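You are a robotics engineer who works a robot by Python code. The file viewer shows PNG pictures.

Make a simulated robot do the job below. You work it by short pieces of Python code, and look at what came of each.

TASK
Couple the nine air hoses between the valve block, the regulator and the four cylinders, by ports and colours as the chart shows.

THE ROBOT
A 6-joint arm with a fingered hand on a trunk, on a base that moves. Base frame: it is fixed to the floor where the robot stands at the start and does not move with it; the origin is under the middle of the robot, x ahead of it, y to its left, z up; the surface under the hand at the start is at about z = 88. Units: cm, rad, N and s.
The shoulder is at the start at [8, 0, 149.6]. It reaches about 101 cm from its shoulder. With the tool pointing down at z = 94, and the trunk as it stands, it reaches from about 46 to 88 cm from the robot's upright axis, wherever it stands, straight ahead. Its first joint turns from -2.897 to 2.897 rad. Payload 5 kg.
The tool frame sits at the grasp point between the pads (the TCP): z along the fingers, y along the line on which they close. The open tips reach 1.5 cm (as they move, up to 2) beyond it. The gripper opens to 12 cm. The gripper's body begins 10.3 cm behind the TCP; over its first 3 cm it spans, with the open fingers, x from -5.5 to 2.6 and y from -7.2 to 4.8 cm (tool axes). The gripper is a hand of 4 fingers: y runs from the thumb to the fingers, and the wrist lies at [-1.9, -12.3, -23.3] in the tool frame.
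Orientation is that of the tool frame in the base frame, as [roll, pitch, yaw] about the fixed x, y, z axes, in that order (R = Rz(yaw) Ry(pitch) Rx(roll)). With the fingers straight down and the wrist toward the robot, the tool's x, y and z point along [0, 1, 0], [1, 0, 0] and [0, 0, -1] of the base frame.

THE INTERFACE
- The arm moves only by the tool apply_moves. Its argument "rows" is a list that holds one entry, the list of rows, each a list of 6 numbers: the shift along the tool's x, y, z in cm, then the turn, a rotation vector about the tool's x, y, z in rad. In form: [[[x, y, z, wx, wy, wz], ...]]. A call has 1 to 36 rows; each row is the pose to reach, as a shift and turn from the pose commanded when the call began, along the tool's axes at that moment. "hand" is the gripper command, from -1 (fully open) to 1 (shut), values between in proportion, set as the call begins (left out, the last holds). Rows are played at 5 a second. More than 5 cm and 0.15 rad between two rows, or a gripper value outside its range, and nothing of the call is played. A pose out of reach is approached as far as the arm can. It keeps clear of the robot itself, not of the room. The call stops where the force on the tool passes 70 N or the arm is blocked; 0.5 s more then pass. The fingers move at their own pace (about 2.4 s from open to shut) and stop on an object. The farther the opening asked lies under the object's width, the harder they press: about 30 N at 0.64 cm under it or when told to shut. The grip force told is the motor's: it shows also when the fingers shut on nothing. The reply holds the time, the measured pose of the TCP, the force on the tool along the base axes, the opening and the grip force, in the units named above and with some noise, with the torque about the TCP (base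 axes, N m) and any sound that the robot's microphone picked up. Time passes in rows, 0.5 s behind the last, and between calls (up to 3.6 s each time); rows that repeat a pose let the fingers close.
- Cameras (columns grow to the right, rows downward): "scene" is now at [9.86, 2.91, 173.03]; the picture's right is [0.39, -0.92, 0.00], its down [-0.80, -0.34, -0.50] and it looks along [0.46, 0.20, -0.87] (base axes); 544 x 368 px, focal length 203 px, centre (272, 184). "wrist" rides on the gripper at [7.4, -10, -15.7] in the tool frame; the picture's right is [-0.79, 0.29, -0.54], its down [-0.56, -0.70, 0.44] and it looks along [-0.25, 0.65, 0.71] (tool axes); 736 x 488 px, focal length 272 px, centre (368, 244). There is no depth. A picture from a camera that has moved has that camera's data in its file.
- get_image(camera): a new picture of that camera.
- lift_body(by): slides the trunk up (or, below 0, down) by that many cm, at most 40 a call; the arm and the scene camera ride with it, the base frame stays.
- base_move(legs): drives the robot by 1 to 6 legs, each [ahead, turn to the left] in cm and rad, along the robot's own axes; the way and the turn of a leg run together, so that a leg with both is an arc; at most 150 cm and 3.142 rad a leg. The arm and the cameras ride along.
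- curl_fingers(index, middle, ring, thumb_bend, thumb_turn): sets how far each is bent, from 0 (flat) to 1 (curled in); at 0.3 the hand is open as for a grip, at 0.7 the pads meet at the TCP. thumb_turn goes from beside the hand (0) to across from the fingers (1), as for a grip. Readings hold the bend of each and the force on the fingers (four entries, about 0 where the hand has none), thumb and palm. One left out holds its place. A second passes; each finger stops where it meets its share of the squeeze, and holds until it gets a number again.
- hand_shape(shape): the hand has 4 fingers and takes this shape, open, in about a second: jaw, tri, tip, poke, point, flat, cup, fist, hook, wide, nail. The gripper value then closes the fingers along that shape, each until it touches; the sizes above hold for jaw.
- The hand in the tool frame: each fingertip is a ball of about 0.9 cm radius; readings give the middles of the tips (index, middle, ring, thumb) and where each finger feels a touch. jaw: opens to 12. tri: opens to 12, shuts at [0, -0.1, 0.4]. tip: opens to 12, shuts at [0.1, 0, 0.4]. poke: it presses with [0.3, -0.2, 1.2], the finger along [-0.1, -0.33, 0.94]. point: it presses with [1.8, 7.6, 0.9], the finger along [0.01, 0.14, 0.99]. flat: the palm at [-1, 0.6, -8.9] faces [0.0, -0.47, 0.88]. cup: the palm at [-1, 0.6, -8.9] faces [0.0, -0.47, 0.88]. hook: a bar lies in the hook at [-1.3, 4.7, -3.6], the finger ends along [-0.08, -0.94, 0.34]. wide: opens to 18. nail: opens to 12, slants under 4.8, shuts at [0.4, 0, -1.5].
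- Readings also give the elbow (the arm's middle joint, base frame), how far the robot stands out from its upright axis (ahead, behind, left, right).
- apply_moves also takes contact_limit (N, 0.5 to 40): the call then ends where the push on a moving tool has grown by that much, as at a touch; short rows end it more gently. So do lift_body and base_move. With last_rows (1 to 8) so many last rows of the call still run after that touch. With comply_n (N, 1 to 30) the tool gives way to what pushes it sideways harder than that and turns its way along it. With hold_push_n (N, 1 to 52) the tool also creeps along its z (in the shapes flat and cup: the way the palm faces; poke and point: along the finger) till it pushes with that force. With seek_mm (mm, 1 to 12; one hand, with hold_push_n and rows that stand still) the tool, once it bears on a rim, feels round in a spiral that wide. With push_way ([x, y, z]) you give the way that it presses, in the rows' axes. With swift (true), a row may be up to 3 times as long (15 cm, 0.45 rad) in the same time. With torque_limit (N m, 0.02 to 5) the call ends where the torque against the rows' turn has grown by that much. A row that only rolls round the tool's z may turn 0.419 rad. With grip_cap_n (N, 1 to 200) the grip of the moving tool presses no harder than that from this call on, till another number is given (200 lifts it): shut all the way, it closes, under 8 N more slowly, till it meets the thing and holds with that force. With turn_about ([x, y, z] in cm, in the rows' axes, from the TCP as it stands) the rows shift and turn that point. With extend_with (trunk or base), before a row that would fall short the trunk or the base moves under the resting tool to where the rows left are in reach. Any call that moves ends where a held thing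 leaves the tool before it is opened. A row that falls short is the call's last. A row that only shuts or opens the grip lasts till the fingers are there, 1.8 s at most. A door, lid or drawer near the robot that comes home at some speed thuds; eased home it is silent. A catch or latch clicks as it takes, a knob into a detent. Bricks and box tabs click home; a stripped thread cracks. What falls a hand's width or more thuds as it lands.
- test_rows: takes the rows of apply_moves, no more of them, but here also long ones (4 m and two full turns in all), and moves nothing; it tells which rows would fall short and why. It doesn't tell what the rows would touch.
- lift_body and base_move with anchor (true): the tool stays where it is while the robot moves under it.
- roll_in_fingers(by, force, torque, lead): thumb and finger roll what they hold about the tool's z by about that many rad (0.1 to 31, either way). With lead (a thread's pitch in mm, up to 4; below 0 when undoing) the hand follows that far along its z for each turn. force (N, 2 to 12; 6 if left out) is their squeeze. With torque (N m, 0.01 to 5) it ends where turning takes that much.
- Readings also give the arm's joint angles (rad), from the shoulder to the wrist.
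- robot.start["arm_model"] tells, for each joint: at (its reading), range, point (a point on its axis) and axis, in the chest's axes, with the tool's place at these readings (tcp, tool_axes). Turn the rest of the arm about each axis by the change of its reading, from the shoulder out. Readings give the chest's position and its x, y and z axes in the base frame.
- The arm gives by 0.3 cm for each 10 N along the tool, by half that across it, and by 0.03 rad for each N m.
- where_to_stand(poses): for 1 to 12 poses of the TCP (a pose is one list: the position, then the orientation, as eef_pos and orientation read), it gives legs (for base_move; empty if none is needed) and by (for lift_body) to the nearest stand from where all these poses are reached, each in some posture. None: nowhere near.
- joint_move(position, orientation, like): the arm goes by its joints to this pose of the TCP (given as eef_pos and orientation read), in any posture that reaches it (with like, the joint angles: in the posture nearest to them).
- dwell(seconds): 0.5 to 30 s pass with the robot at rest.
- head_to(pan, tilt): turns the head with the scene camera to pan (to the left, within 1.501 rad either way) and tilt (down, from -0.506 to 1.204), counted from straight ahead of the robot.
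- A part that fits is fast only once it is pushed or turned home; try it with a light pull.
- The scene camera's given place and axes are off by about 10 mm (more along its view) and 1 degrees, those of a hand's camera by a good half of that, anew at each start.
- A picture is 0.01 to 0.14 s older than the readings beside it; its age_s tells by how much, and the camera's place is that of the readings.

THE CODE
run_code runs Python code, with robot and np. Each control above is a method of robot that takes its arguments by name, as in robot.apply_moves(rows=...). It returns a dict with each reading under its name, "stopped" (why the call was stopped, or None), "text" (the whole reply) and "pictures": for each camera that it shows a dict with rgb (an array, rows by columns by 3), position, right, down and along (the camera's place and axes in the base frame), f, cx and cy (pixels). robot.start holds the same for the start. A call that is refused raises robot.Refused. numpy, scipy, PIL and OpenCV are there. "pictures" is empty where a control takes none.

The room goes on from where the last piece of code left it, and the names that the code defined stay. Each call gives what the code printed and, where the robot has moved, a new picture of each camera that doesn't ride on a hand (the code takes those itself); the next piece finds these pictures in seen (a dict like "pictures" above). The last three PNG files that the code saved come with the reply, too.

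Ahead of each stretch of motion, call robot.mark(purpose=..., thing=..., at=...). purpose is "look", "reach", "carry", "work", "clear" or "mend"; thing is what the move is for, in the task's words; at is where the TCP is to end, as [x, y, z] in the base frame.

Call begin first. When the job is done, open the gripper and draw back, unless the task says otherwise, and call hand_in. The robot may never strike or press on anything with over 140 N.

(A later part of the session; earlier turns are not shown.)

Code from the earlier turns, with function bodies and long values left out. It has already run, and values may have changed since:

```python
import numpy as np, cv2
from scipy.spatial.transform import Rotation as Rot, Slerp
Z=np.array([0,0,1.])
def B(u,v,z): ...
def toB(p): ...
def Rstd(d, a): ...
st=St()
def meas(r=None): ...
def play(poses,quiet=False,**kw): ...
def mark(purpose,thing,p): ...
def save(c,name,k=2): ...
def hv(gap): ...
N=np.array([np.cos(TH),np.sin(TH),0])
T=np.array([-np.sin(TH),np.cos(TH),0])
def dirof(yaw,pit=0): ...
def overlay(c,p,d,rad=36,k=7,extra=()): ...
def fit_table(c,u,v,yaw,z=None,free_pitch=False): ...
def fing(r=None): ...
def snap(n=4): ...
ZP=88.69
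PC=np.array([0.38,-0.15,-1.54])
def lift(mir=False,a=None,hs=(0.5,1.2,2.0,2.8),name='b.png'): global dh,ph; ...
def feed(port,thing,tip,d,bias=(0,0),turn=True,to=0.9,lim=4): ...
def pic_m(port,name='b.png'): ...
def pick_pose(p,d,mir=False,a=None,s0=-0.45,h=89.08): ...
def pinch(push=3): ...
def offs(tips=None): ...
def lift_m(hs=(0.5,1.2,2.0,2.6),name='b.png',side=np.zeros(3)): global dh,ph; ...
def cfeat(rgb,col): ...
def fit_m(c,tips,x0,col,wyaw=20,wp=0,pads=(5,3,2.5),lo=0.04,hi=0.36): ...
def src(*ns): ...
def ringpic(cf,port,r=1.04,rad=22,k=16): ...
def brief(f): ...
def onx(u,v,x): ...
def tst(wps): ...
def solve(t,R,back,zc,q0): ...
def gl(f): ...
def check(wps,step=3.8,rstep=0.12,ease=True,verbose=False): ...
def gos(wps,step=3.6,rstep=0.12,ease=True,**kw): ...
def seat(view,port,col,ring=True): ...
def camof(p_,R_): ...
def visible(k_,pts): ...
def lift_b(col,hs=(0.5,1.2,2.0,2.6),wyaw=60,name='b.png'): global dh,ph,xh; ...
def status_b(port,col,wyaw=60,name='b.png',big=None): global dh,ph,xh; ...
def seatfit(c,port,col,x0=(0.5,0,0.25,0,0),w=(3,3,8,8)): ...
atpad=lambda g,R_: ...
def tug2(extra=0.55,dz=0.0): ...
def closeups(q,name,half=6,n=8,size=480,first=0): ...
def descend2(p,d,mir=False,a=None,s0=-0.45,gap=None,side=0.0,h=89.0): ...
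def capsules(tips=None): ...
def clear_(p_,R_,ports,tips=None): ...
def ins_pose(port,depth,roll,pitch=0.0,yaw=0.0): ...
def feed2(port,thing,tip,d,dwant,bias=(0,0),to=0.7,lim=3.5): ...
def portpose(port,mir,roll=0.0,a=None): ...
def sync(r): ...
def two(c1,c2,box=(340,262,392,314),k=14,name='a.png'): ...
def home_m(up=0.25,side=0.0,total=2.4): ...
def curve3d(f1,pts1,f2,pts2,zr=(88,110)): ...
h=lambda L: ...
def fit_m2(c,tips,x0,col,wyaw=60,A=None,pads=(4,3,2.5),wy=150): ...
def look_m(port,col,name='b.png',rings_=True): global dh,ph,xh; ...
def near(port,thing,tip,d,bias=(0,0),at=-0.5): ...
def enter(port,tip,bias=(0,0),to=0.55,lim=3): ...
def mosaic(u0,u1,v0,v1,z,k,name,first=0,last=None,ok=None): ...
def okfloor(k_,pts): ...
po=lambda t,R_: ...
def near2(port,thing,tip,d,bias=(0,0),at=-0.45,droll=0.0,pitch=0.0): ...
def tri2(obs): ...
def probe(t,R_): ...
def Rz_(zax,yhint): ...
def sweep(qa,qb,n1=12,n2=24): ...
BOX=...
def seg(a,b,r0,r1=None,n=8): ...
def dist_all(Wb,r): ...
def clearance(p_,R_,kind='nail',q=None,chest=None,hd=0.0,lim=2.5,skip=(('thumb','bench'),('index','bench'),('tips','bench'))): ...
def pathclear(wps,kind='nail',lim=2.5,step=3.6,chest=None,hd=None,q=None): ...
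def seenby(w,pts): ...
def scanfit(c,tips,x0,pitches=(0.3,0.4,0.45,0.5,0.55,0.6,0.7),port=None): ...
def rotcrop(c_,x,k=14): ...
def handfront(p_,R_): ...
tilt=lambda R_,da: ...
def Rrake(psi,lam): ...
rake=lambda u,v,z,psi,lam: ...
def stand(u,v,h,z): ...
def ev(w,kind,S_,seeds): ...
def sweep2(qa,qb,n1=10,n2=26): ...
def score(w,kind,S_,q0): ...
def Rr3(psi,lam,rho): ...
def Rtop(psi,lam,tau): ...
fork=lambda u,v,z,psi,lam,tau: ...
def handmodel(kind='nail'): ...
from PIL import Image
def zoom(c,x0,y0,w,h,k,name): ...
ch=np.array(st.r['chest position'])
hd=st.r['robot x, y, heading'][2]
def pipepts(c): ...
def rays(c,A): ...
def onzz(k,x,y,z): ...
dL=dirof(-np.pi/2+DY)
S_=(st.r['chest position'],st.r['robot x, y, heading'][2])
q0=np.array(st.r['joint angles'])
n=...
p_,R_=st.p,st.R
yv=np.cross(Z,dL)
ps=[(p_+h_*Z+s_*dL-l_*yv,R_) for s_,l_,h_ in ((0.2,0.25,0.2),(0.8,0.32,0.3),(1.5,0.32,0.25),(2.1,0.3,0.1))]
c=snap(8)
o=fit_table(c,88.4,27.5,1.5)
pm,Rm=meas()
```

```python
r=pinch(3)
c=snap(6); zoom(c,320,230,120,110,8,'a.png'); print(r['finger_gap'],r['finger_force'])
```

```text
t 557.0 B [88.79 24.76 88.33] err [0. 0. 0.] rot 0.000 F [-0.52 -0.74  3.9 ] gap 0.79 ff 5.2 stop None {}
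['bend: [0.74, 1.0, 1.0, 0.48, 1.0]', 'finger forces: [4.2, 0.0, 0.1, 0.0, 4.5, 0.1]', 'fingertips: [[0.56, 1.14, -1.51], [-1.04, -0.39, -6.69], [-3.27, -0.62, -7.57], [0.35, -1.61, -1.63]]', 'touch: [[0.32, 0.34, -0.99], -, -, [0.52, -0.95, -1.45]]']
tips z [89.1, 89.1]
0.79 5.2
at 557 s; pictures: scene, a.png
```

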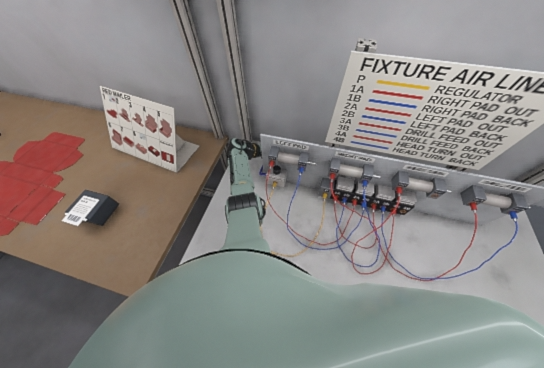

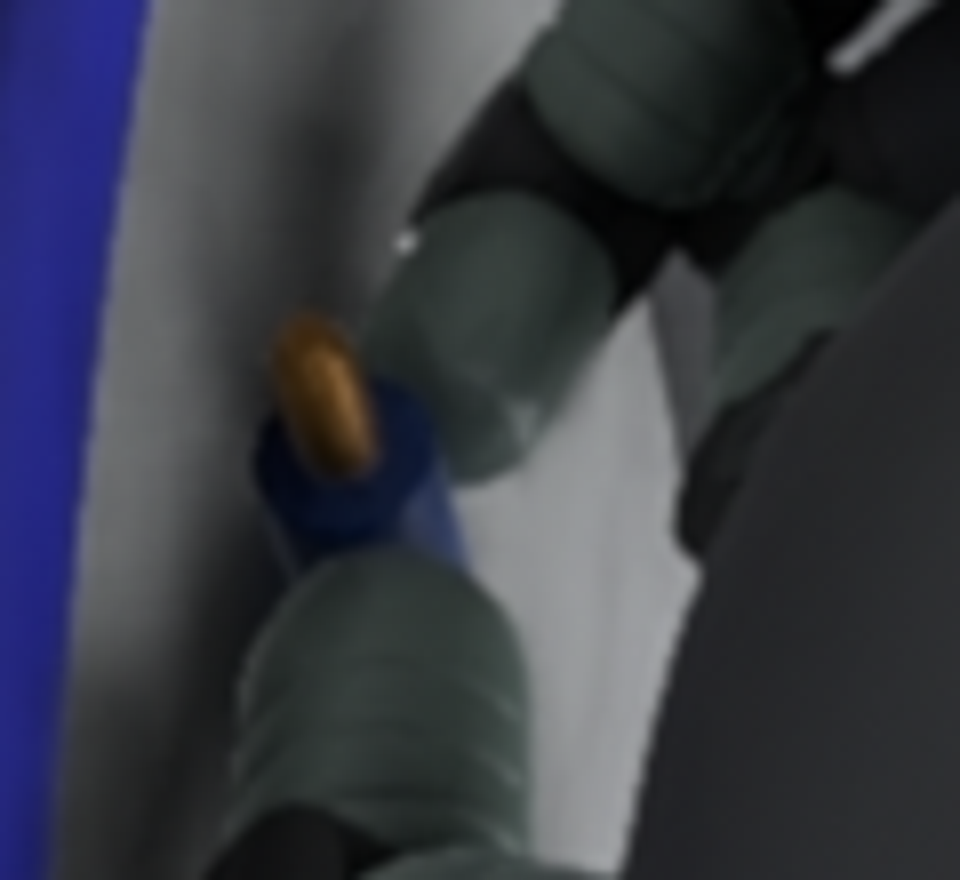

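```python
mark('carry','blue hose for 4B and HEAD TURN BACK',B(42,22,89))
p_,R_=st.p,st.R
r=play([(p_+h*Z-0.12*h*dL,R_) for h in (0.5,1.2,2.0,3.0,4.2)],hand=1,grip_cap_n=14); fing()
c=snap(6); zoom(c,320,230,120,110,8,'a.png'); save(c,'w.png',k=2); print(r['finger_gap'],r['finger_force'])
```

```text
t 558.4 B [88.95 25.32 92.36] err [ 0.08  0.06 -0.17] rot 0.000 F [-0.98  0.08  0.5 ] gap 0.52 ff 14.0 stop None {}
['bend: [0.74, 1.0, 1.0, 0.48, 1.0]', 'finger forces: [11.8, 0.1, 0.0, 0.0, 12.0, 0.0]', 'fingertips: [[0.48, 1.13, -1.39], [-1.05, -0.34, -6.89], [-3.31, -0.42, -7.74], [0.28, -1.58, -1.6]]', 'touch: [[0.32, 0.45, -0.81], -, -, [0.27, -0.83, -0.98]]']
0.52 14.0
at 558 s; pictures: scene, a.png, w.png
```

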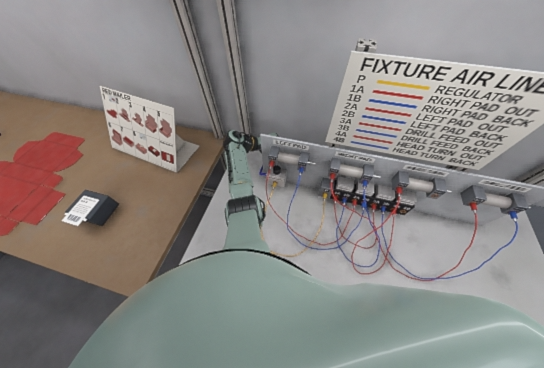

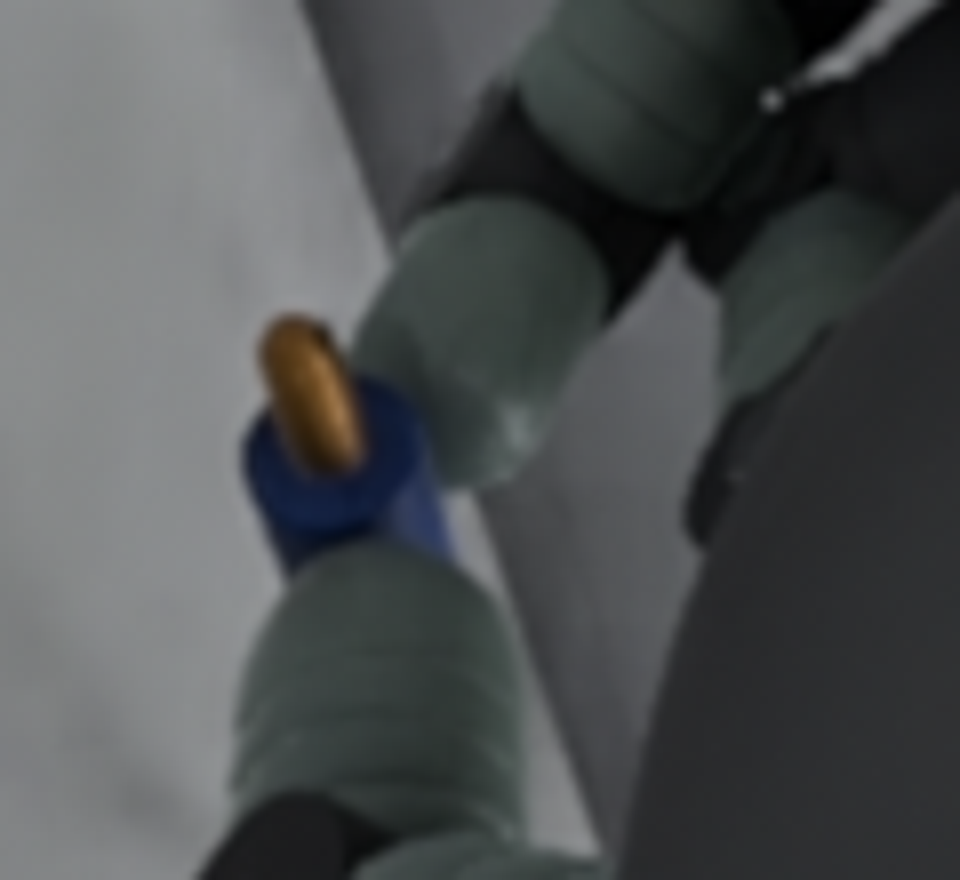

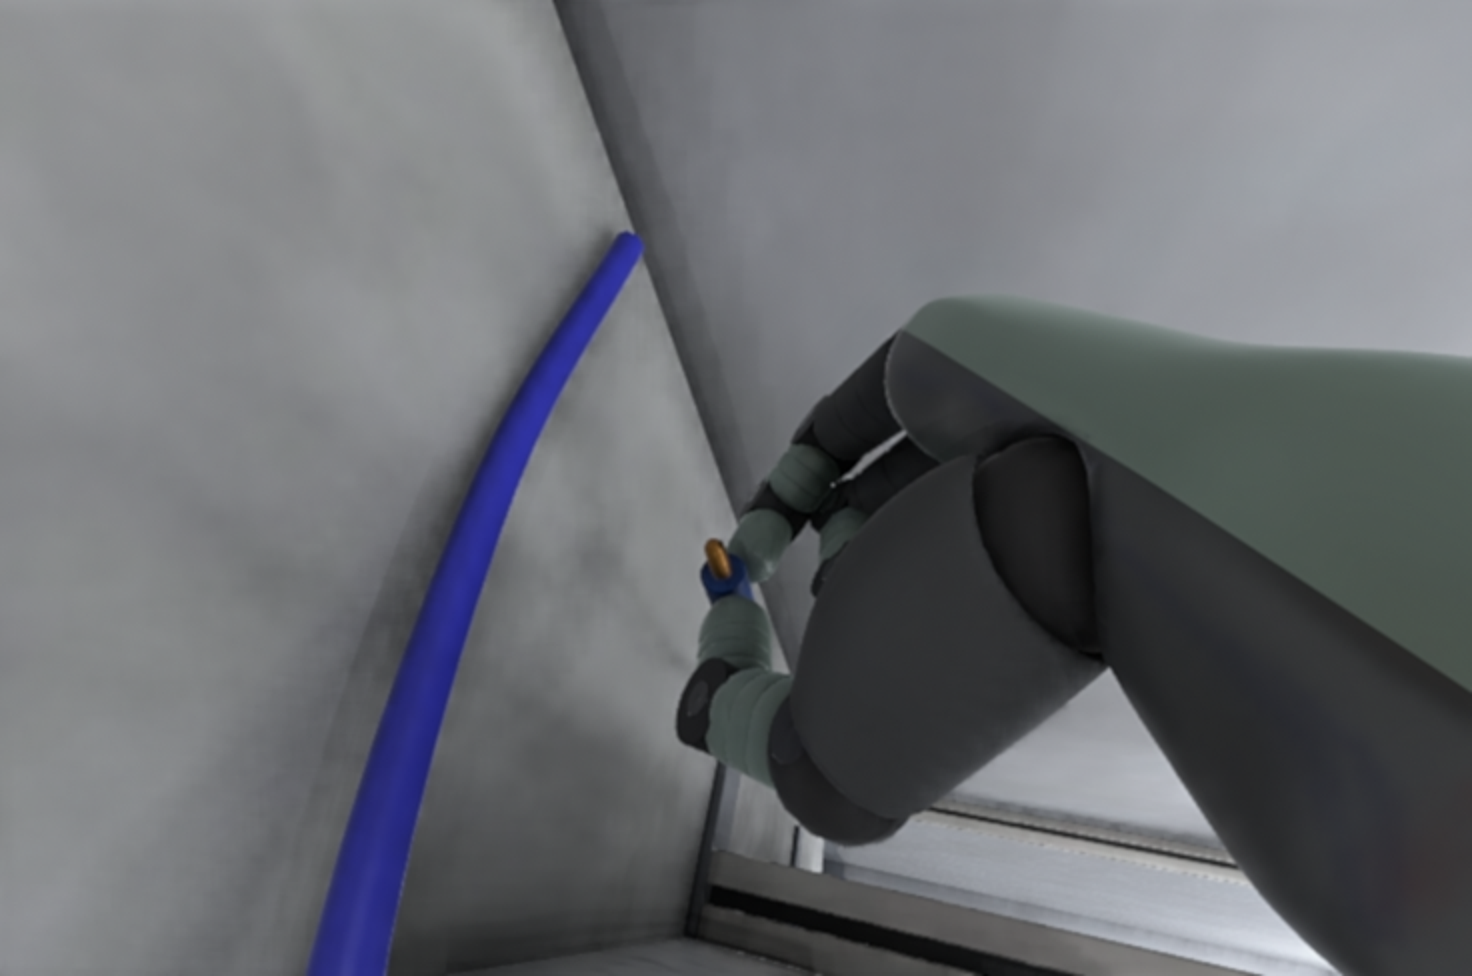

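```python
mark('look','space over the bench',st.p)
r=robot.head_to(pan=-0.4,tilt=0.35); st.r=r; st.log.append(r['text'])
s=robot.get_image(camera='scene')['pictures']['scene']; Image.fromarray(s['rgb']).resize((1360,920),Image.LANCZOS).save('s.png'); print(toB(s['position']))
```

```text
[ 28.98  13.15 173.13]
at 560 s; pictures: scene, s.png
```

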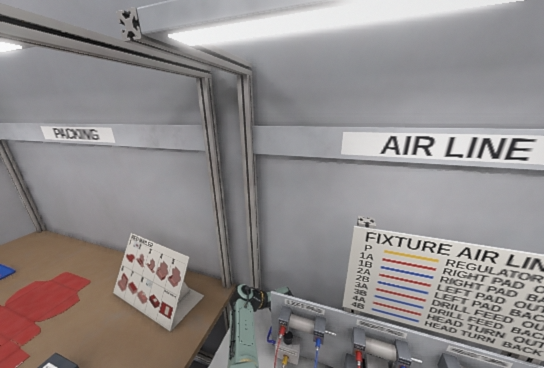

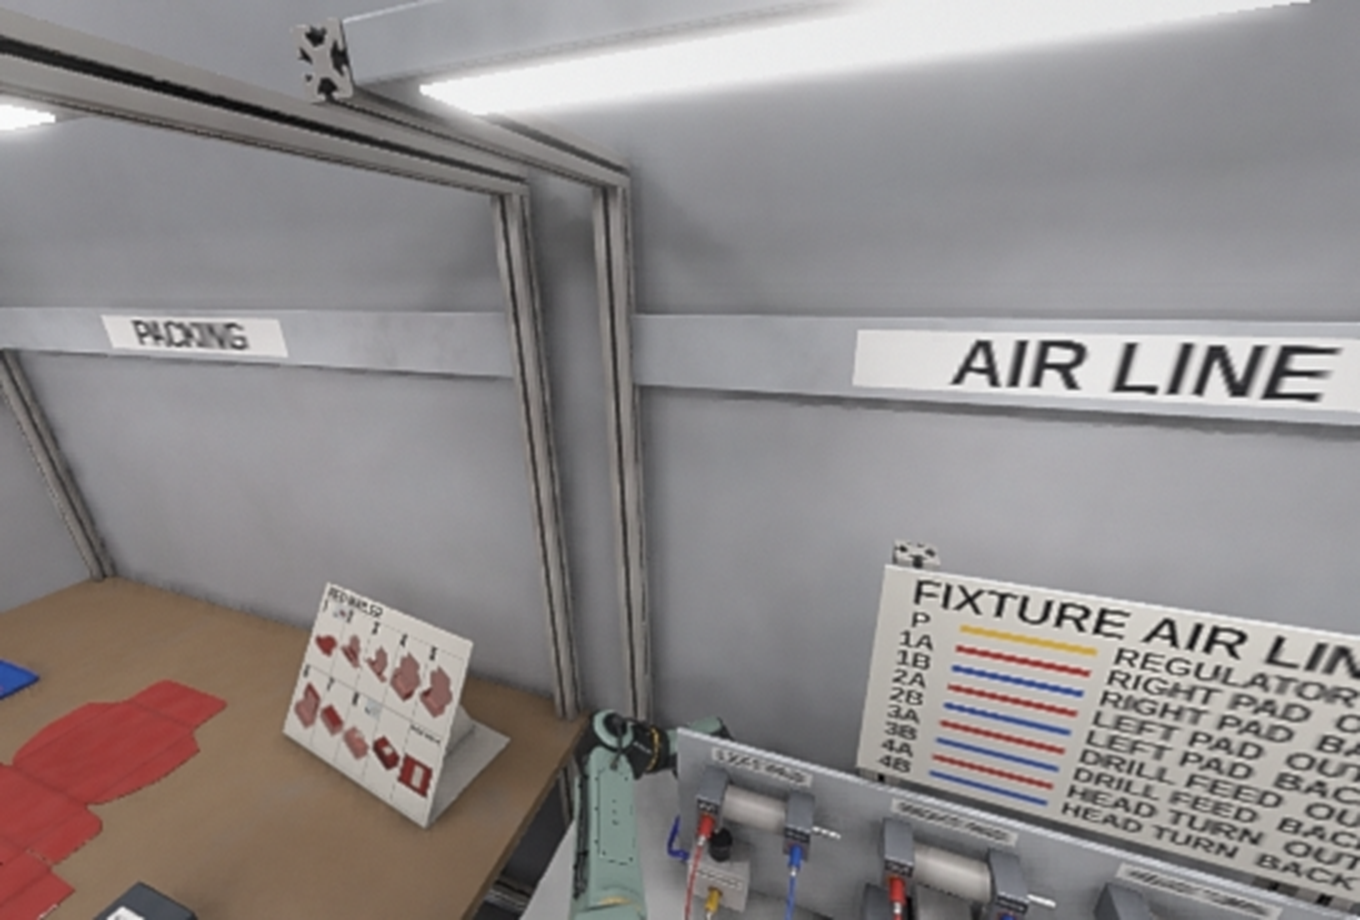

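```python
def onB(k,x,y,ax,val):
    d=toB(k['along']+(x-k['cx'])/k['f']*k['right']+(y-k['cy'])/k['f']*k['down']); o=toB(k['position']); return (o+d*(val-o[ax])/d[ax]).round(1)
top=onB(s,605/2.5,186/2.5,0,95.5); print('upright top (under arm)',top,'bottom',onB(s,635/2.5,715/2.5,0,95.5))
print('arm end lower',onB(s,330/2.5,100/2.5,2,top[2]),onB(s,330/2.5,100/2.5,1,top[1]),'upper',onB(s,320/2.5,22/2.5,1,top[1]))
for x,y in ((420,90),(480,114),(1300,2),(860,2)): print('lamp',onB(s,x/2.5,y/2.5,2,top[2]))
print('rail',onB(s,640/2.5,315/2.5,0,97),onB(s,640/2.5,385/2.5,0,97))
SA=(np.array([5.55,0,147.0]),0.0); SA2=(np.array([5.55,0,155.0]),0.0)
seeds=[[0,0.3,0,1.2,0,-1.0,0.5],[0.5,0.3,0,1.5,-0.9,-1.2,0.5],[-0.5,0.3,0,1.5,0.9,-1.2,-1.0],[-0.5,0.5,0,1.0,0.5,-1.2,-2.0],[-0.8,0.3,0,1.8,-0.9,-1.2,0.5]]
print(robot.start['arm_model'] if False else [ (j['range']) for j in robot.start['arm_model']['joints']] if 'joints' in robot.start['arm_model'] else robot.start['arm_model'].keys())
for (u_,v_,yaw) in ((42,-48,-np.pi/2),(44,-50,-1.1),(42,22,np.pi/2),(44,18,1.3),(42,14,np.pi/2),(40,20,np.pi/2)):
    for mir in (True,False):
        d_=dirof(yaw); w=pick_pose(B(u_,v_,ZP),-d_,True,0.78,0.0) if mir else pick_pose(B(u_,v_,ZP),d_,False,None,-0.5)
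        print(u_,v_,round(yaw,2),'rev' if mir else 'std',ev(w,'nail',SA,seeds)[1:])
```

```text
upright top (under arm) [ 95.5  45.6 183.6] bottom [95.5 44.4 95. ]
arm end lower [ 58.6  47.  183.6] [ 57.4  45.6 183.2] upper [ 57.8  45.6 187.2]
lamp [ 58.9  40.  183.6]
lamp [ 64.3  39.8 183.6]
lamp [ 61.9  -2.8 183.6]
lamp [ 56.2  14.4 183.6]
rail [ 97.   41.9 167.6] [ 97.   42.2 157.7]
dict_keys(['at', 'range', 'point', 'axis', 'slides', 'tcp', 'tool_axes'])
42 -48 -1.57 rev ('q [ 0.4   0.95  0.2  -0.18 -2.01  2.  ] e 4.20 elbow [ 34. -34. 127.] wrist [ 52.3 -57.5 109.5]', [(2.7, 'others', 'bench'), (2.9, 'body', 'bench')])
42 -48 -1.57 std ('q [ 0.09  0.32  1.27 -0.78 -1.87  2.6 ] e 0.00 elbow [ 26. -16. 110.] wrist [ 54.1 -34.5 106.7]', [(0.3, 'others', 'bench')])
44 -50 -1.1 rev ('q [ 0.27  0.95  0.21 -0.49 -1.89  1.66] e 4.32 elbow [ 37. -31. 127.] wrist [ 58.4 -51.8 109.4]', [(2.7, 'others', 'bench'), (2.9, 'body', 'bench')])
44 -50 -1.1 std ('q [ 0.11  0.17  1.48 -0.81 -1.55  2.21] e 0.00 elbow [ 21. -13. 108.] wrist [ 48.7 -32.5 106.7]', [(0.3, 'others', 'bench')])
42 22 1.57 rev ('q [-1.7   0.18  1.43 -1.01 -1.88  0.76] e 0.00 elbow [ 16.   4. 108.] wrist [ 28.4  35.6 105.1]', [(2.7, 'others', 'bench'), (2.9, 'body', 'bench')])
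42 22 1.57 std ('q [-1.19 -0.36  2.02 -0.1  -0.85  0.91] e 0.00 elbow [  4. -13. 108.] wrist [ 29.9   8.5 106.7]', [(0.3, 'others', 'bench')])
44 18 1.3 rev ('q [-1.57  0.23  1.36 -0.98 -1.99  0.86] e 0.00 elbow [ 18.   5. 108.] wrist [ 34.6  34.8 105.1]', [(2.7, 'others', 'bench'), (2.9, 'body', 'bench')])
44 18 1.3 std ('q [-1.22 -0.39  2.04 -0.36 -0.91  1.28] e 0.00 elbow [  3. -14. 108.] wrist [ 28.7   8.2 106.7]', [(0.3, 'others', 'bench')])
42 14 1.57 rev ('q [-1.62 -0.    1.65 -1.03 -1.84  0.68] e 0.00 elbow [ 14.  -3. 106.] wrist [ 28.4  27.6 105.1]', [(2.7, 'others', 'bench'), (2.9, 'body', 'bench')])
42 14 1.57 std ('q [-0.87 -0.47  2.09  0.22 -0.83  0.47] e 0.00 elbow [ -2. -12. 109.] wrist [ 29.9   0.5 106.7]', [(0.3, 'others', 'bench')])
40 20 1.57 rev ('q [-1.72  0.12  1.51 -1.02 -1.91  0.76] e 0.00 elbow [ 15.   2. 107.] wrist [ 26.4  33.6 105.1]', [(2.7, 'others', 'bench'), (2.9, 'body', 'bench')])
40 20 1.57 std ('q [-1.18 -0.43  2.07 -0.09 -0.83  0.9 ] e 0.00 elbow [  1. -15. 108.] wrist [ 27.9   6.5 106.7]', [(0.3, 'others', 'bench')])
at 560 s; pictures: none, as the robot has not moved
```

```python
BOX['canti']=((56,100),(42.5,48.5),(183,188)); BOX['canti2']=((40,100),(54,62),(181,188)); BOX['lamp']=((55,66),(-78,43),(181,188)); BOX['rail']=((95.5,100),(-80,44),(157,168)); BOX['upright2']=((94,100),(54,61),(88,220))
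R0=st.R.copy()
rot=lambda ax,a:Rot.from_rotvec(np.array(ax,float)*a).as_matrix()
pp=lambda u,v,z,R:(B(u,v,z)-R@PC,R)
Rc=lambda th,ph_,ps_=0:rot(Z,ps_)@rot(N,ph_)@rot(T,-th)@R0
print(toB(Rc(0,0)@np.array([-1.9,-12.3,-23.3])),toB(Rc(0.7,0)@np.array([-1.9,-12.3,-23.3])),toB(Rc(0,0.5)@np.array([0.71,0,-0.7])))
print(robot.start['arm_model']['range'])
SB=(np.array([ch[0],ch[1],155.3]),hd); q=np.array(st.r['joint angles'])
for (u_,v_,z_,th,ph_,ps_) in ((88.8,26.7,105,0,0,0),(88.3,27.5,120,0.15,0.1,0),(87,31,140,0.5,0.25,0),(86,38,154,0.8,0.3,0),(82,43,155,0.8,0.3,0),(68,43,152,0.8,0.3,0),(56,41,146,0.7,0.3,0),(48,36,140,0.6,0.3,0)):
    w=pp(u_,v_,z_,Rc(th,ph_,ps_)); q,s_,cl=ev(w,'nail',SB,[q]); print((u_,v_,z_),s_,cl)
print('set down')
for (u_,v_,yaw) in ((42,-42,-1.57),(44,-44,-1.2),(47,-45,-0.8),(42,-36,-1.2)):
    for a in (0.6,0.4,0.2,0.0):
        w=pp(u_,v_,89.4,Rstd(dirof(yaw),-a)); print(u_,v_,yaw,a,ev(w,'nail',SA,seeds)[1])
```

```text
[-11.42  16.93  16.75] [-19.53  16.93   5.46] [0.15 0.87 0.47]
[[-2.86234, 2.86234], [-1.15192, 2.16421], [0.0, 0.0], [0.03491, 2.56563], [-2.86234, 2.86234], [-2.00713, 2.00713], [-3.00197, 3.00197]]
(88.8, 26.7, 105) q [ 0.23  0.66  0.88 -1.03 -1.37  0.52] e 0.00 elbow [ 47.  26. 126.] wrist [ 77.4  42.2 121. ] [(2.3, 'neck', 'panel')]
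(88.3, 27.5, 120) q [ 0.22  0.62  1.39 -0.99 -1.54  0.29] e 0.00 elbow [ 46.  26. 125.] wrist [ 74.6  41.5 135.6] []
(87, 31, 140) q [ 0.14  0.77  1.67 -1.11 -1.64  0.28] e 0.00 elbow [ 49.  30. 129.] wrist [ 69.3  43.9 152.1] []
(86, 38, 154) q [-0.    0.98  1.55 -1.36 -1.61  0.45] e 0.00 elbow [ 50.  37. 136.] wrist [ 66.6  52.  161.4] []
(82, 43, 155) q [-0.11  1.01  1.51 -1.45 -1.67  0.47] e 0.00 elbow [ 47.  40. 137.] wrist [ 62.6  57.  162.4] []
(68, 43, 152) q [-0.31  0.83  1.86 -1.65 -1.78  0.31] e 0.00 elbow [ 39.  41. 131.] wrist [ 48.6  57.  159.4] []
(56, 41, 146) q [-0.51  0.64  2.12 -1.81 -1.91  0.16] e 0.00 elbow [ 32.  39. 125.] wrist [ 37.   54.4 155.2] []
(48, 36, 140) q [-0.66  0.45  2.35 -1.92 -2.01  0.06] e 0.12 elbow [ 27.  34. 120.] wrist [ 29.5  48.8 151. ] []
set down
42 -42 -1.57 0.6 q [ 0.33  1.    0.03 -0.15 -1.91  2.12] e 0.97 elbow [ 37. -33. 128.] wrist [ 55.  -53.3 107.7]
42 -42 -1.57 0.4 q [ 0.28  0.88  0.3  -0.22 -2.01  2.22] e 3.13 elbow [ 36. -30. 124.] wrist [ 57.1 -51.3 107.4]
42 -42 -1.57 0.2 q [ 0.23  0.8   0.45 -0.31 -2.01  2.34] e 4.72 elbow [ 36. -28. 121.] wrist [ 58.8 -48.3 106.9]
42 -42 -1.57 0.0 q [ 0.16  0.34  1.31 -0.48 -2.01  2.31] e 4.11 elbow [ 26. -17. 110.] wrist [ 52.5 -38.2 109.1]
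44 -44 -1.2 0.6 q [ 0.24  0.86  0.37 -0.38 -2.01  1.81] e 0.31 elbow [ 37. -29. 123.] wrist [ 59.4 -49.5 108.4]
44 -44 -1.2 0.4 q [ 0.21  0.75  0.58 -0.44 -2.01  1.88] e 2.23 elbow [ 35. -26. 120.] wrist [ 59.6 -47.3 108.3]
44 -44 -1.2 0.2 q [ 0.17  0.47  1.14 -0.54 -2.01  1.87] e 2.15 elbow [ 29. -20. 113.] wrist [ 55.8 -41.3 109.9]
44 -44 -1.2 0.0 q [ 0.13  0.37  1.33 -0.6  -2.01  1.97] e 0.15 elbow [ 27. -17. 110.] wrist [ 54.4 -37.4 111.1]
47 -45 -0.8 0.6 q [ 0.13  0.78  0.55 -0.59 -1.95  1.49] e 0.00 elbow [ 37. -25. 121.] wrist [ 62.9 -44.  108.7]
47 -45 -0.8 0.4 q [ 0.12  0.58  0.97 -0.62 -1.98  1.49] e 0.00 elbow [ 33. -21. 115.] wrist [ 60.1 -41.1 110.3]
47 -45 -0.8 0.2 q [ 0.11  0.44  1.22 -0.64 -1.92  1.55] e 0.00 elbow [ 29. -18. 112.] wrist [ 57.1 -38.  111.2]
47 -45 -0.8 0.0 q [ 0.09  0.33  1.4  -0.65 -1.82  1.64] e 0.00 elbow [ 26. -16. 110.] wrist [ 54.1 -34.9 111.2]
42 -36 -1.2 0.6 q [ 0.16  0.95  0.03 -0.3  -1.94  1.95] e 3.71 elbow [ 40. -28. 127.] wrist [ 60.7 -44.2 104.8]
42 -36 -1.2 0.4 q [ 0.12  0.31  1.31 -0.47 -2.01  1.81] e 7.56 elbow [ 25. -16. 109.] wrist [ 52.7 -35.5 107.2]
42 -36 -1.2 0.2 q [ 0.07  0.2   1.53 -0.52 -2.01  1.91] e 5.27 elbow [ 22. -13. 108.] wrist [ 50.5 -31.4 109.2]
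42 -36 -1.2 0.0 q [ 0.02  0.15  1.61 -0.58 -2.01  2.03] e 2.87 elbow [ 21. -11. 107.] wrist [ 50.2 -28.3 110. ]
at 560 s; pictures: none, as the robot has not moved
```

```python
mark('carry','blue hose for 4B and HEAD TURN BACK',B(48,-46,89))
r=robot.lift_body(by=12); sync(r); print(r['finger_gap'])
wps=[pp(88.4,27.5,119,Rc(0.15,0.1)),pp(87.5,30,138,Rc(0.48,0.3)),pp(86.5,35,154,Rc(0.8,0.45))]
pathclear(wps,'nail',lim=5)
r=gos(wps,step=3.2,rstep=0.1); fing()
c=snap(4); save(c,'w.png',k=2)
s=robot.get_image(camera='scene')['pictures']['scene']; Image.fromarray(s['rgb']).crop((160,100,420,368)).resize((1040,1072),Image.BICUBIC).save('s.png')
```

```text
None [10.92, 14.7, 1.223] chest z 154.99 [ 88.97  25.28 104.31]
0.52
[(2.5, ('neck', 'panel'), 0), (3.6, ('body', 'panel'), 2), (3.7, ('thumb', 'panel'), 2), (4.0, ('index', 'wall'), 0), (4.7, ('body', 'wall'), 0)] 16
rows 18 qmin [ 0.06  0.62  0.94 -1.25 -1.67  0.29] qmax [ 0.24  0.99  1.69 -0.99 -1.39  0.49] err 0.0 elbow zmin 124 umax 51
t 566.0 B [ 86.99  34.03 152.81] err [-0.1   0.03 -0.1 ] rot 0.002 F [-0.11 -0.62 -0.8 ] gap 0.41 ff 14.1 stop None {}
['bend: [0.75, 1.0, 1.0, 0.48, 1.0]', 'finger forces: [11.6, 0.0, 0.0, 0.1, 12.1, 0.0]', 'fingertips: [[0.49, 1.02, -1.43], [-1.03, -0.32, -7.03], [-3.28, -0.44, -7.77], [0.38, -1.63, -1.65]]', 'touch: [[0.44, 0.43, -0.75], -, -, [0.41, -0.91, -0.88]]']
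at 567 s; pictures: scene, w.png, s.png
```

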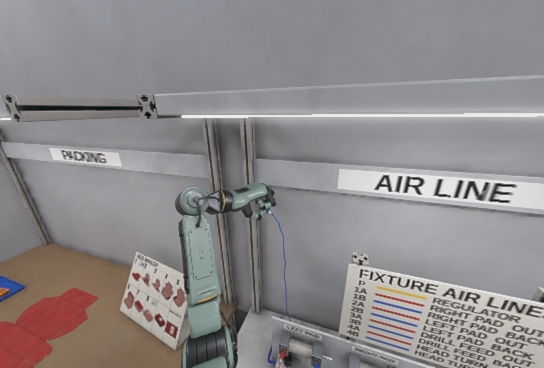

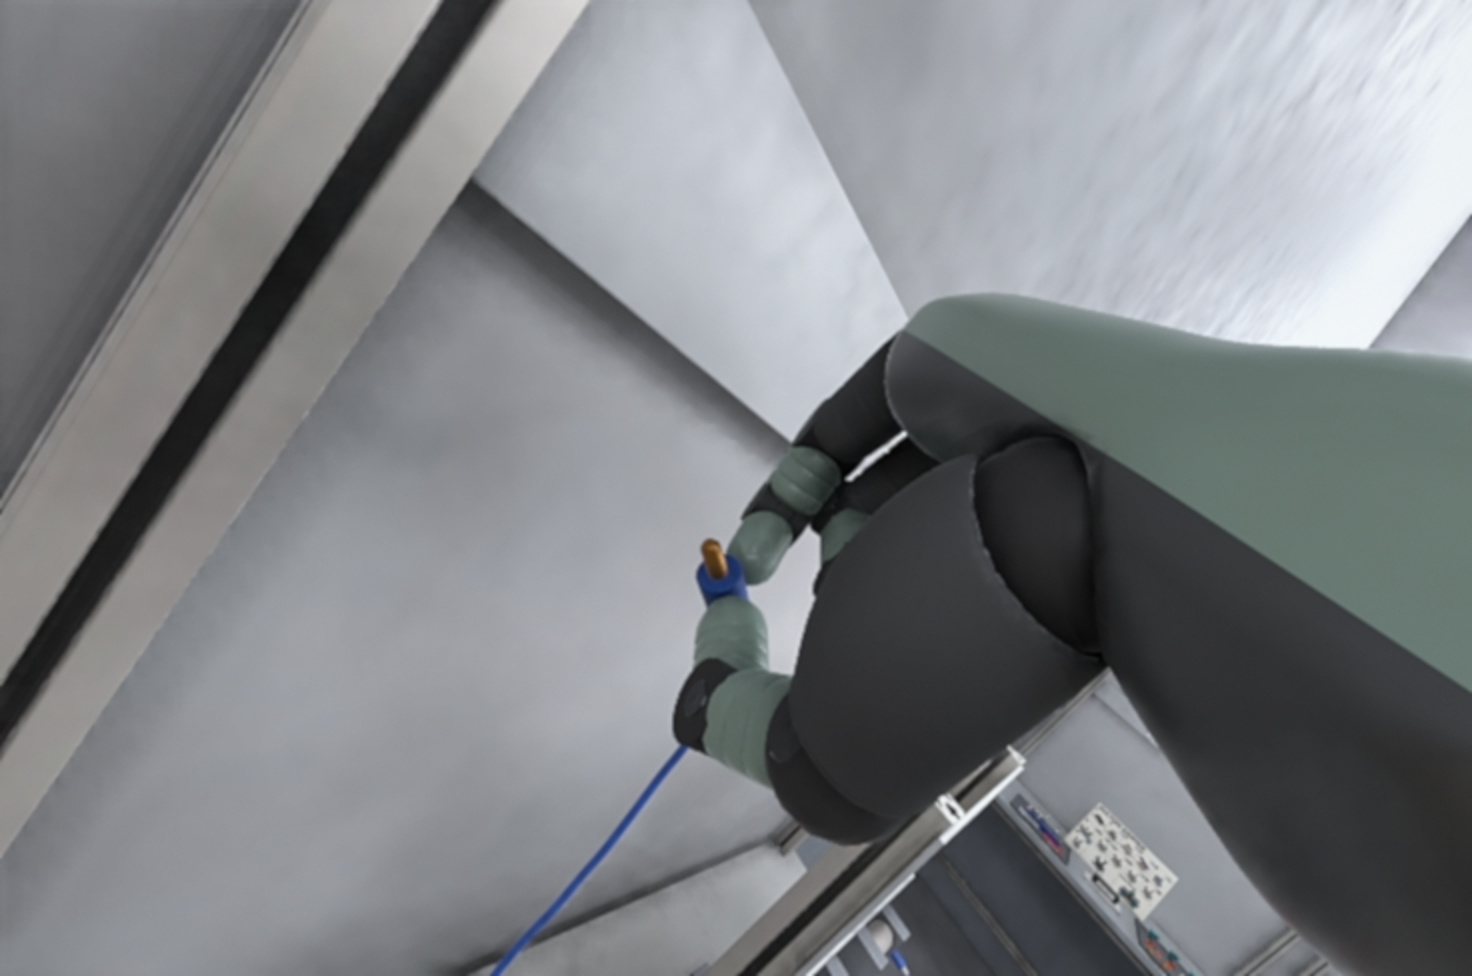

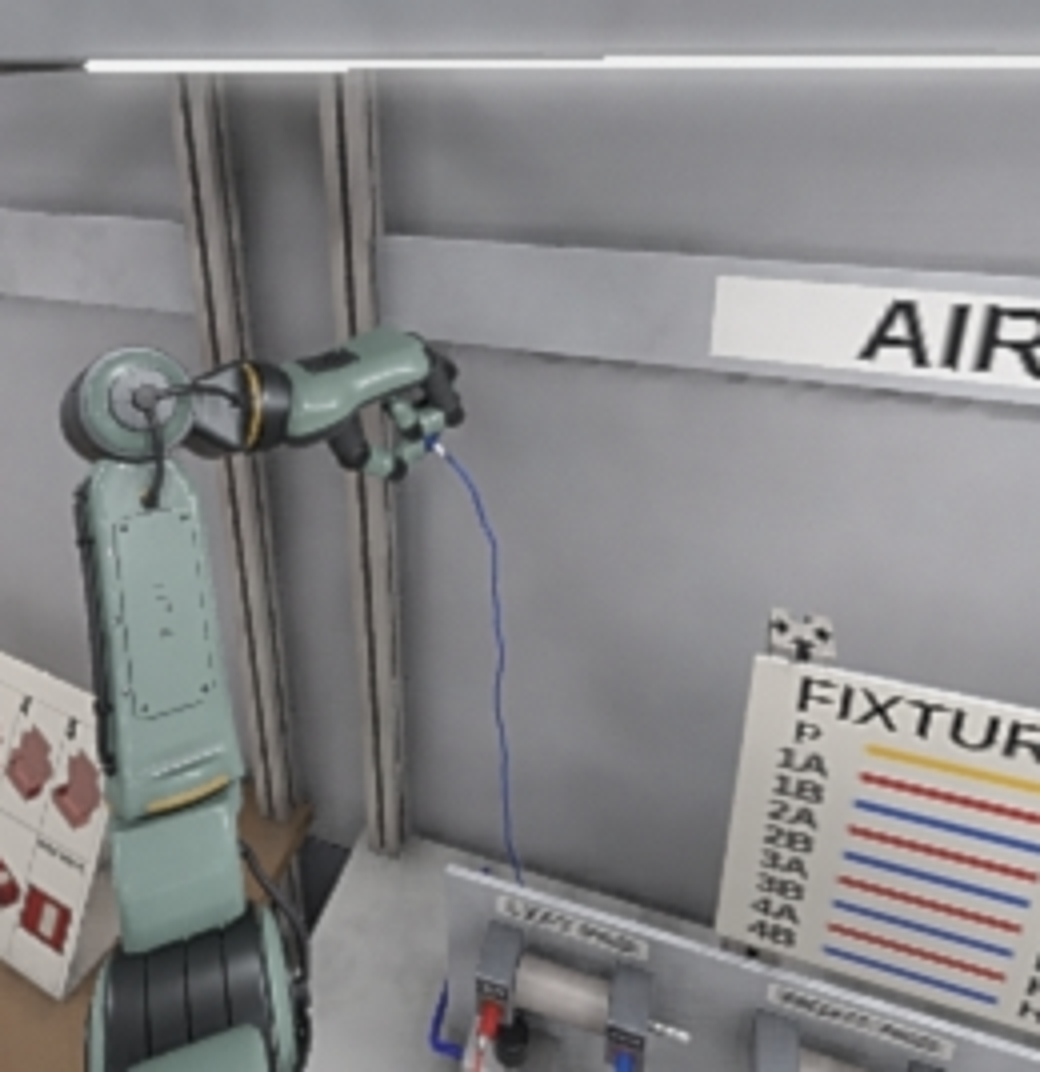

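```python
brief(lift)
zoom(c,320,230,120,110,8,'a.png')
wps=[pp(86.5,41,157,Rc(0.95,0.85)),pp(85,44.5,157,Rc(1.05,1.15)),pp(77,44.5,157,Rc(1.05,1.2))]
pathclear(wps,'nail',lim=12); check(wps,2.4,0.1)
q=np.array(st.r['joint angles'])
for w in wps+[pp(66,43,155,Rc(1.0,1.2)),pp(58,41,152,Rc(0.9,1.2))]:
    q,s_,cl=ev(w,'nail',SB,[q]); print(s_,cl,toB(w[1]@np.array([0.71,0,-0.7])))
```

```text
[(5.3, ('wrist', 'canti2'), 8), (5.6, ('index', 'rail'), 0), (5.7, ('cam', 'canti2'), 9), (6.3, ('fore', 'canti2'), 8), (6.8, ('neck', 'canti2'), 9), (7.0, ('index', 'upright'), 5), (7.7, ('wrist', 'canti'), 8), (8.1, ('others', 'rail'), 0)] 11
rows 13 qmin [-0.12  1.01  1.46 -1.24 -2.01  0.51] qmax [ 0.06  1.16  1.74 -1.11 -1.68  1.19] err 0.6 elbow zmin 136 umax 52
would fall short: row 13 (row 13: joint 5 at its end (1 is at the shoulder); short by 1.0 cm and 0.017 rad; the last pose is in reach with the trunk moved by -35.0 cm; with extend_with the robot looks for a place from which the rows are in reach)
q [ 0.01  1.12  1.51 -1.18 -1.81  0.89] e 0.00 elbow [ 52.  38. 141.] wrist [ 66.9  51.2 168.7] [] [0.09 0.56 0.82]
q [-0.02  1.15  1.49 -1.11 -1.92  1.2 ] e 0.00 elbow [ 51.  39. 142.] wrist [ 65.5  52.6 170.4] [] [0.08 0.29 0.95]
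q [-0.12  1.07  1.75 -1.23 -2.01  1.09] e 0.66 elbow [ 48.  41. 139.] wrist [ 57.2  52.1 170. ] [] [0.08 0.24 0.96]
q [-0.3   0.91  2.09 -1.46 -2.01  0.89] e 2.42 elbow [ 40.  43. 133.] wrist [ 45.   50.1 166.4] [] [0.08 0.25 0.96]
q [-0.46  0.79  2.34 -1.6  -2.01  0.72] e 3.28 elbow [ 35.  42. 129.] wrist [ 36.2  46.5 163.3] [] [0.09 0.25 0.96]
at 568 s; pictures: scene, a.png
```

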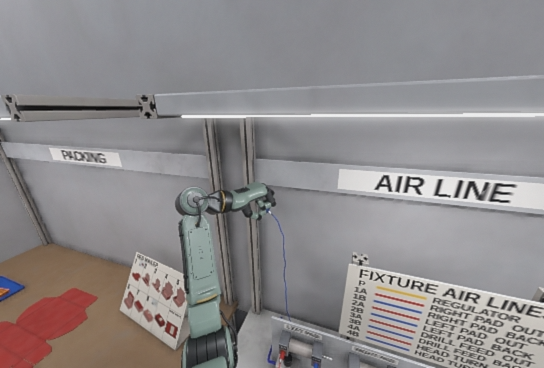

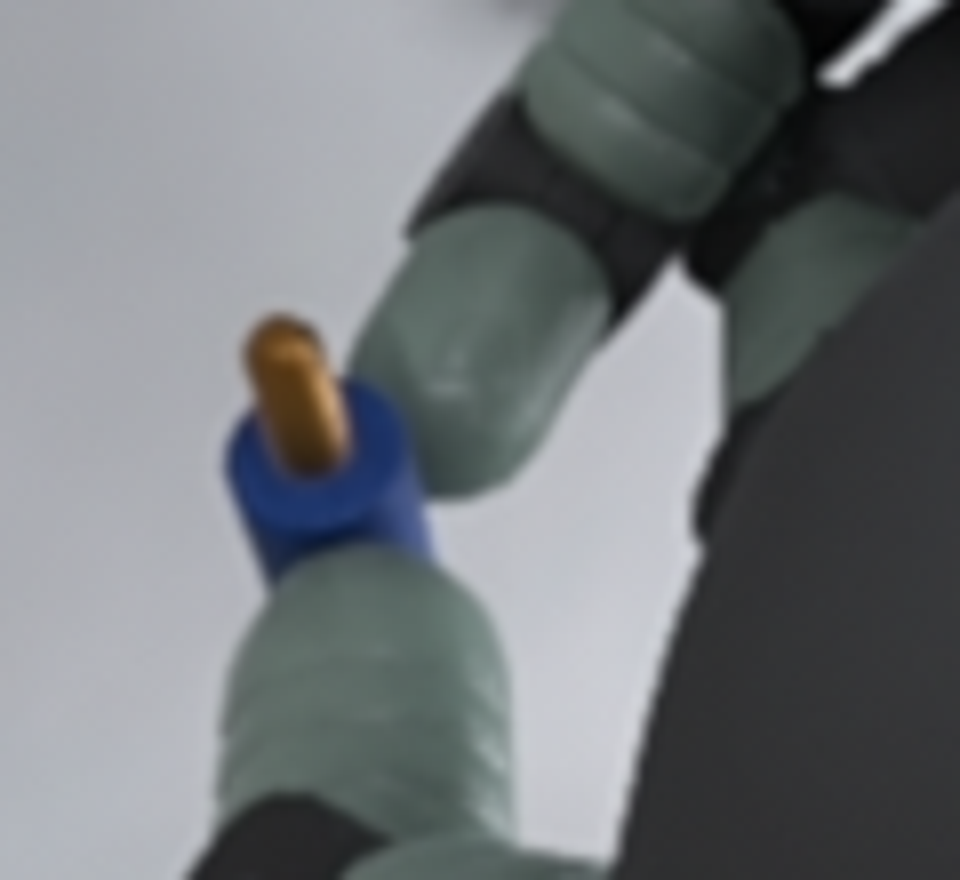

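```python
rows_=[]
for t in st.log:
    L=t.split('\n'); g=lambda k:[s for s in L if s.startswith(k)]
    try: tt=float(g('t:')[0][2:]); gp=float(g('finger_gap')[0].split(':')[1]); ff=float(g('finger_force:')[0].split(':')[1]); z_=eval(g('eef_pos')[0].split(':')[1])[2]
    except Exception: continue
    rows_.append((tt,gp,ff,z_))
seq=[];out=[]
for x in rows_:
    if x[2]>3: seq.append('%.0f:%.2f/%.0fN'%(x[0],x[1],x[2]))
    elif seq: out.append(' '.join(seq[:9])); seq=[]
out.append(' '.join(seq))
print('\n'.join(out))
```

```text
12:0.66/22N
18:0.66/5N 19:0.00/3N
27:0.79/5N 29:0.75/3N 29:0.63/6N 34:0.56/6N 36:0.56/7N 38:0.52/12N 40:0.56/14N 41:0.48/30N 42:0.23/30N
50:0.65/5N 52:0.45/14N 56:0.42/14N 58:0.36/14N 60:0.32/30N 61:0.13/30N
71:0.76/5N 72:0.58/6N 76:0.54/6N 78:0.54/13N 80:0.52/30N 82:0.27/30N
93:0.94/5N 94:0.74/6N 98:0.63/6N 100:0.48/8N 102:0.00/5N
110:1.04/5N 111:0.52/20N 113:0.57/9N 115:0.61/9N 116:0.61/9N 118:0.39/30N
123:0.75/14N 124:0.76/30N 126:0.95/30N 127:0.08/30N
130:0.74/22N 130:0.46/22N
142:0.80/5N 144:0.64/7N 150:0.58/6N 152:0.62/13N 154:0.41/30N 156:0.21/30N
164:0.93/4N 165:0.69/6N 168:0.46/6N 172:0.45/7N 174:0.43/10N 176:0.45/30N 178:0.20/31N
182:0.58/25N
204:0.74/5N 205:0.65/6N 209:0.61/6N 212:0.49/14N
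217:0.63/30N 219:0.38/30N
228:0.79/5N 229:0.53/6N 233:0.51/6N 236:0.56/11N 237:0.51/18N 238:0.44/30N 239:0.34/30N
244:0.00/12N 245:0.00/22N 247:0.00/22N
261:0.83/5N 262:0.58/6N 267:0.62/6N 269:0.62/7N 272:0.47/30N 273:0.33/30N
282:0.79/5N 284:0.71/6N 288:0.61/6N 291:0.00/4N
304:0.01/10N 305:0.01/10N 308:0.01/10N
315:0.80/5N 316:0.66/6N 319:0.50/6N 322:0.52/10N 324:0.39/30N 325:0.29/30N
334:0.85/6N 335:0.45/14N 338:0.45/14N 343:0.44/14N 344:0.44/15N 346:0.47/14N 348:0.33/30N 350:0.30/30N 352:0.11/30N
361:0.86/5N 362:0.64/6N 366:0.48/6N 368:0.54/11N 370:0.49/30N 371:0.34/30N
381:0.73/5N 382:0.52/14N 387:0.52/14N 388:0.52/14N 390:0.54/14N 392:0.47/30N 392:0.35/30N
401:0.72/5N 402:0.48/14N 406:0.49/14N 406:0.49/14N 408:0.52/14N 410:0.42/30N 411:0.33/31N
426:0.86/6N 428:0.85/5N
434:1.00/5N 435:0.72/6N 439:0.68/6N 442:0.68/7N 452:0.45/7N 459:0.45/7N 460:0.52/7N 462:0.54/9N 463:0.50/6N
473:0.61/15N 475:0.65/30N 476:0.49/30N
485:1.05/4N 486:0.88/5N 487:0.73/6N 492:0.51/6N 493:0.55/6N 494:0.56/7N 496:0.43/30N 497:0.29/30N
550:0.05/5N 551:0.00/5N
557:0.79/5N 558:0.52/14N 560:0.52/13N 562:0.52/14N 566:0.41/14N
at 568 s; pictures: none, as the robot has not moved
```

```python
for cand in ([(86.5,41,157,1.0,0.8,0),(84,45,157,1.2,1.0,0),(76,45.5,156,1.35,1.0,0),(67,44.5,153,1.4,1.0,0)],
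             [(86.5,41,157,1.0,0.8,0),(84,45,157,1.2,1.0,0.1),(76,45.5,156,1.3,1.0,0.25),(67,44.5,153,1.3,1.0,0.35)]):
    wps=[pp(u_,v_,z_,Rc(a,b,c_)) for u_,v_,z_,a,b,c_ in cand]
    pathclear(wps,'nail',lim=12); check(wps,2.6,0.1); q=np.array(st.r['joint angles'])
    for w in wps:
        q,s_,cl=ev(w,'nail',SB,[q]); print(s_,cl,toB(w[1]@np.array([0.71,0,-0.7])))
    w=(w[0]-15.8*np.array([np.cos(hd),np.sin(hd),0]),w[1]); print('A',toB(w[0]),ev(w,'nail',SA2,[q+np.array([-1.2,0,0,0,0,0,0])])[1])
```

```text
[(5.6, ('index', 'rail'), 0), (7.3, ('index', 'upright'), 4), (8.1, ('thumb', 'upright'), 4), (8.2, ('body', 'rail'), 0), (8.2, ('others', 'rail'), 0), (8.4, ('wrist', 'canti2'), 4)] 13
rows 16 qmin [-0.33  0.92  1.38 -1.75 -2.01  0.51] qmax [ 0.06  1.15  1.73 -1.25 -1.68  1.27] err 0.1 elbow zmin 133 umax 51
q [-0.    1.11  1.48 -1.25 -1.77  0.91] e 0.00 elbow [ 51.  38. 141.] wrist [ 66.9  52.5 167.5] [] [0.08 0.6  0.79]
q [-0.09  1.14  1.39 -1.34 -1.87  1.25] e 0.00 elbow [ 49.  41. 142.] wrist [ 65.   57.5 167.4] [] [0.06 0.42 0.9 ]
q [-0.21  1.05  1.52 -1.57 -1.95  1.27] e 0.00 elbow [ 45.  43. 138.] wrist [ 57.9  60.3 164.9] [] [0.04 0.41 0.91]
q [-0.33  0.91  1.74 -1.75 -2.01  1.2 ] e 0.12 elbow [ 40.  43. 133.] wrist [ 49.2  60.  161.3] [] [0.03 0.41 0.91]
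A [ 55.95  33.4  151.78] q [-1.65  0.98  1.49 -1.74 -2.01  1.38] e 1.87 elbow [ 27.  26. 136.] wrist [ 36.3  48.4 160. ]
[(5.6, ('index', 'rail'), 0), (7.4, ('index', 'upright'), 4), (8.2, ('body', 'rail'), 0), (8.2, ('others', 'rail'), 0), (8.2, ('thumb', 'upright'), 4), (8.3, ('wrist', 'canti2'), 4)] 13
rows 16 qmin [-0.32  0.83  1.45 -1.43 -1.89  0.51] qmax [ 0.06  1.12  2.07 -1.25 -1.68  1.16] err 0.0 elbow zmin 130 umax 51
q [-0.    1.11  1.48 -1.25 -1.77  0.91] e 0.00 elbow [ 51.  38. 141.] wrist [ 66.9  52.5 167.5] [] [0.08 0.6  0.79]
q [-0.08  1.1   1.49 -1.27 -1.83  1.17] e 0.00 elbow [ 49.  40. 140.] wrist [ 63.8  55.5 167.4] [] [0.01 0.42 0.9 ]
q [-0.19  0.97  1.78 -1.36 -1.85  1.05] e 0.00 elbow [ 45.  41. 136.] wrist [ 54.7  54.5 165.4] [] [-0.06  0.41  0.91]
q [-0.32  0.82  2.08 -1.43 -1.89  0.9 ] e 0.00 elbow [ 39.  41. 130.] wrist [ 44.9  51.4 162.4] [] [-0.1   0.41  0.91]
A [ 56.09  33.77 151.74] q [-1.65  0.91  1.81 -1.47 -1.9   1.09] e 0.00 elbow [ 26.  25. 133.] wrist [ 33.   40.9 162.4]
at 568 s; pictures: scene
```

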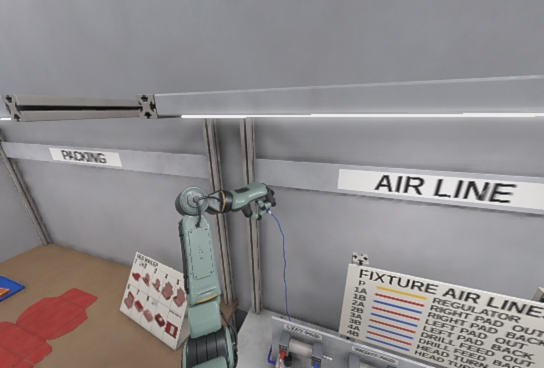

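```python
W=[pp(u_,v_,z_,Rc(a,b,c_)) for u_,v_,z_,a,b,c_ in cand]
r=gos(W[:2]+[pp(80,45.5,156.5,Rc(1.25,1.0,0.17))],step=2.4,rstep=0.1); fing()
s=robot.get_image(camera='scene')['pictures']['scene']; Image.fromarray(s['rgb']).crop((130,130,370,368)).resize((1080,1071),Image.BICUBIC).save('s.png')
c=snap(2); save(c,'w.png',k=2)
```

```text
rows 11 qmin [-0.13  1.    1.45 -1.32 -1.84  0.51] qmax [ 0.06  1.12  1.62 -1.25 -1.68  1.16] err 0.0 elbow zmin 136 umax 51
t 570.2 B [ 80.87  44.94 155.52] err [ 0.01 -0.15  0.3 ] rot 0.004 F [ 0.46  0.43 -0.9 ] gap 0.41 ff 14.1 stop None {}
['bend: [0.75, 1.0, 1.0, 0.48, 1.0]', 'finger forces: [12.3, 0.0, 0.0, 0.1, 12.5, 0.0]', 'fingertips: [[0.49, 1.02, -1.43], [-1.03, -0.32, -7.03], [-3.28, -0.44, -7.77], [0.38, -1.63, -1.65]]', 'touch: [[0.39, 0.38, -0.75], -, -, [0.43, -0.97, -0.8]]']
at 571 s; pictures: scene, s.png, w.png
```

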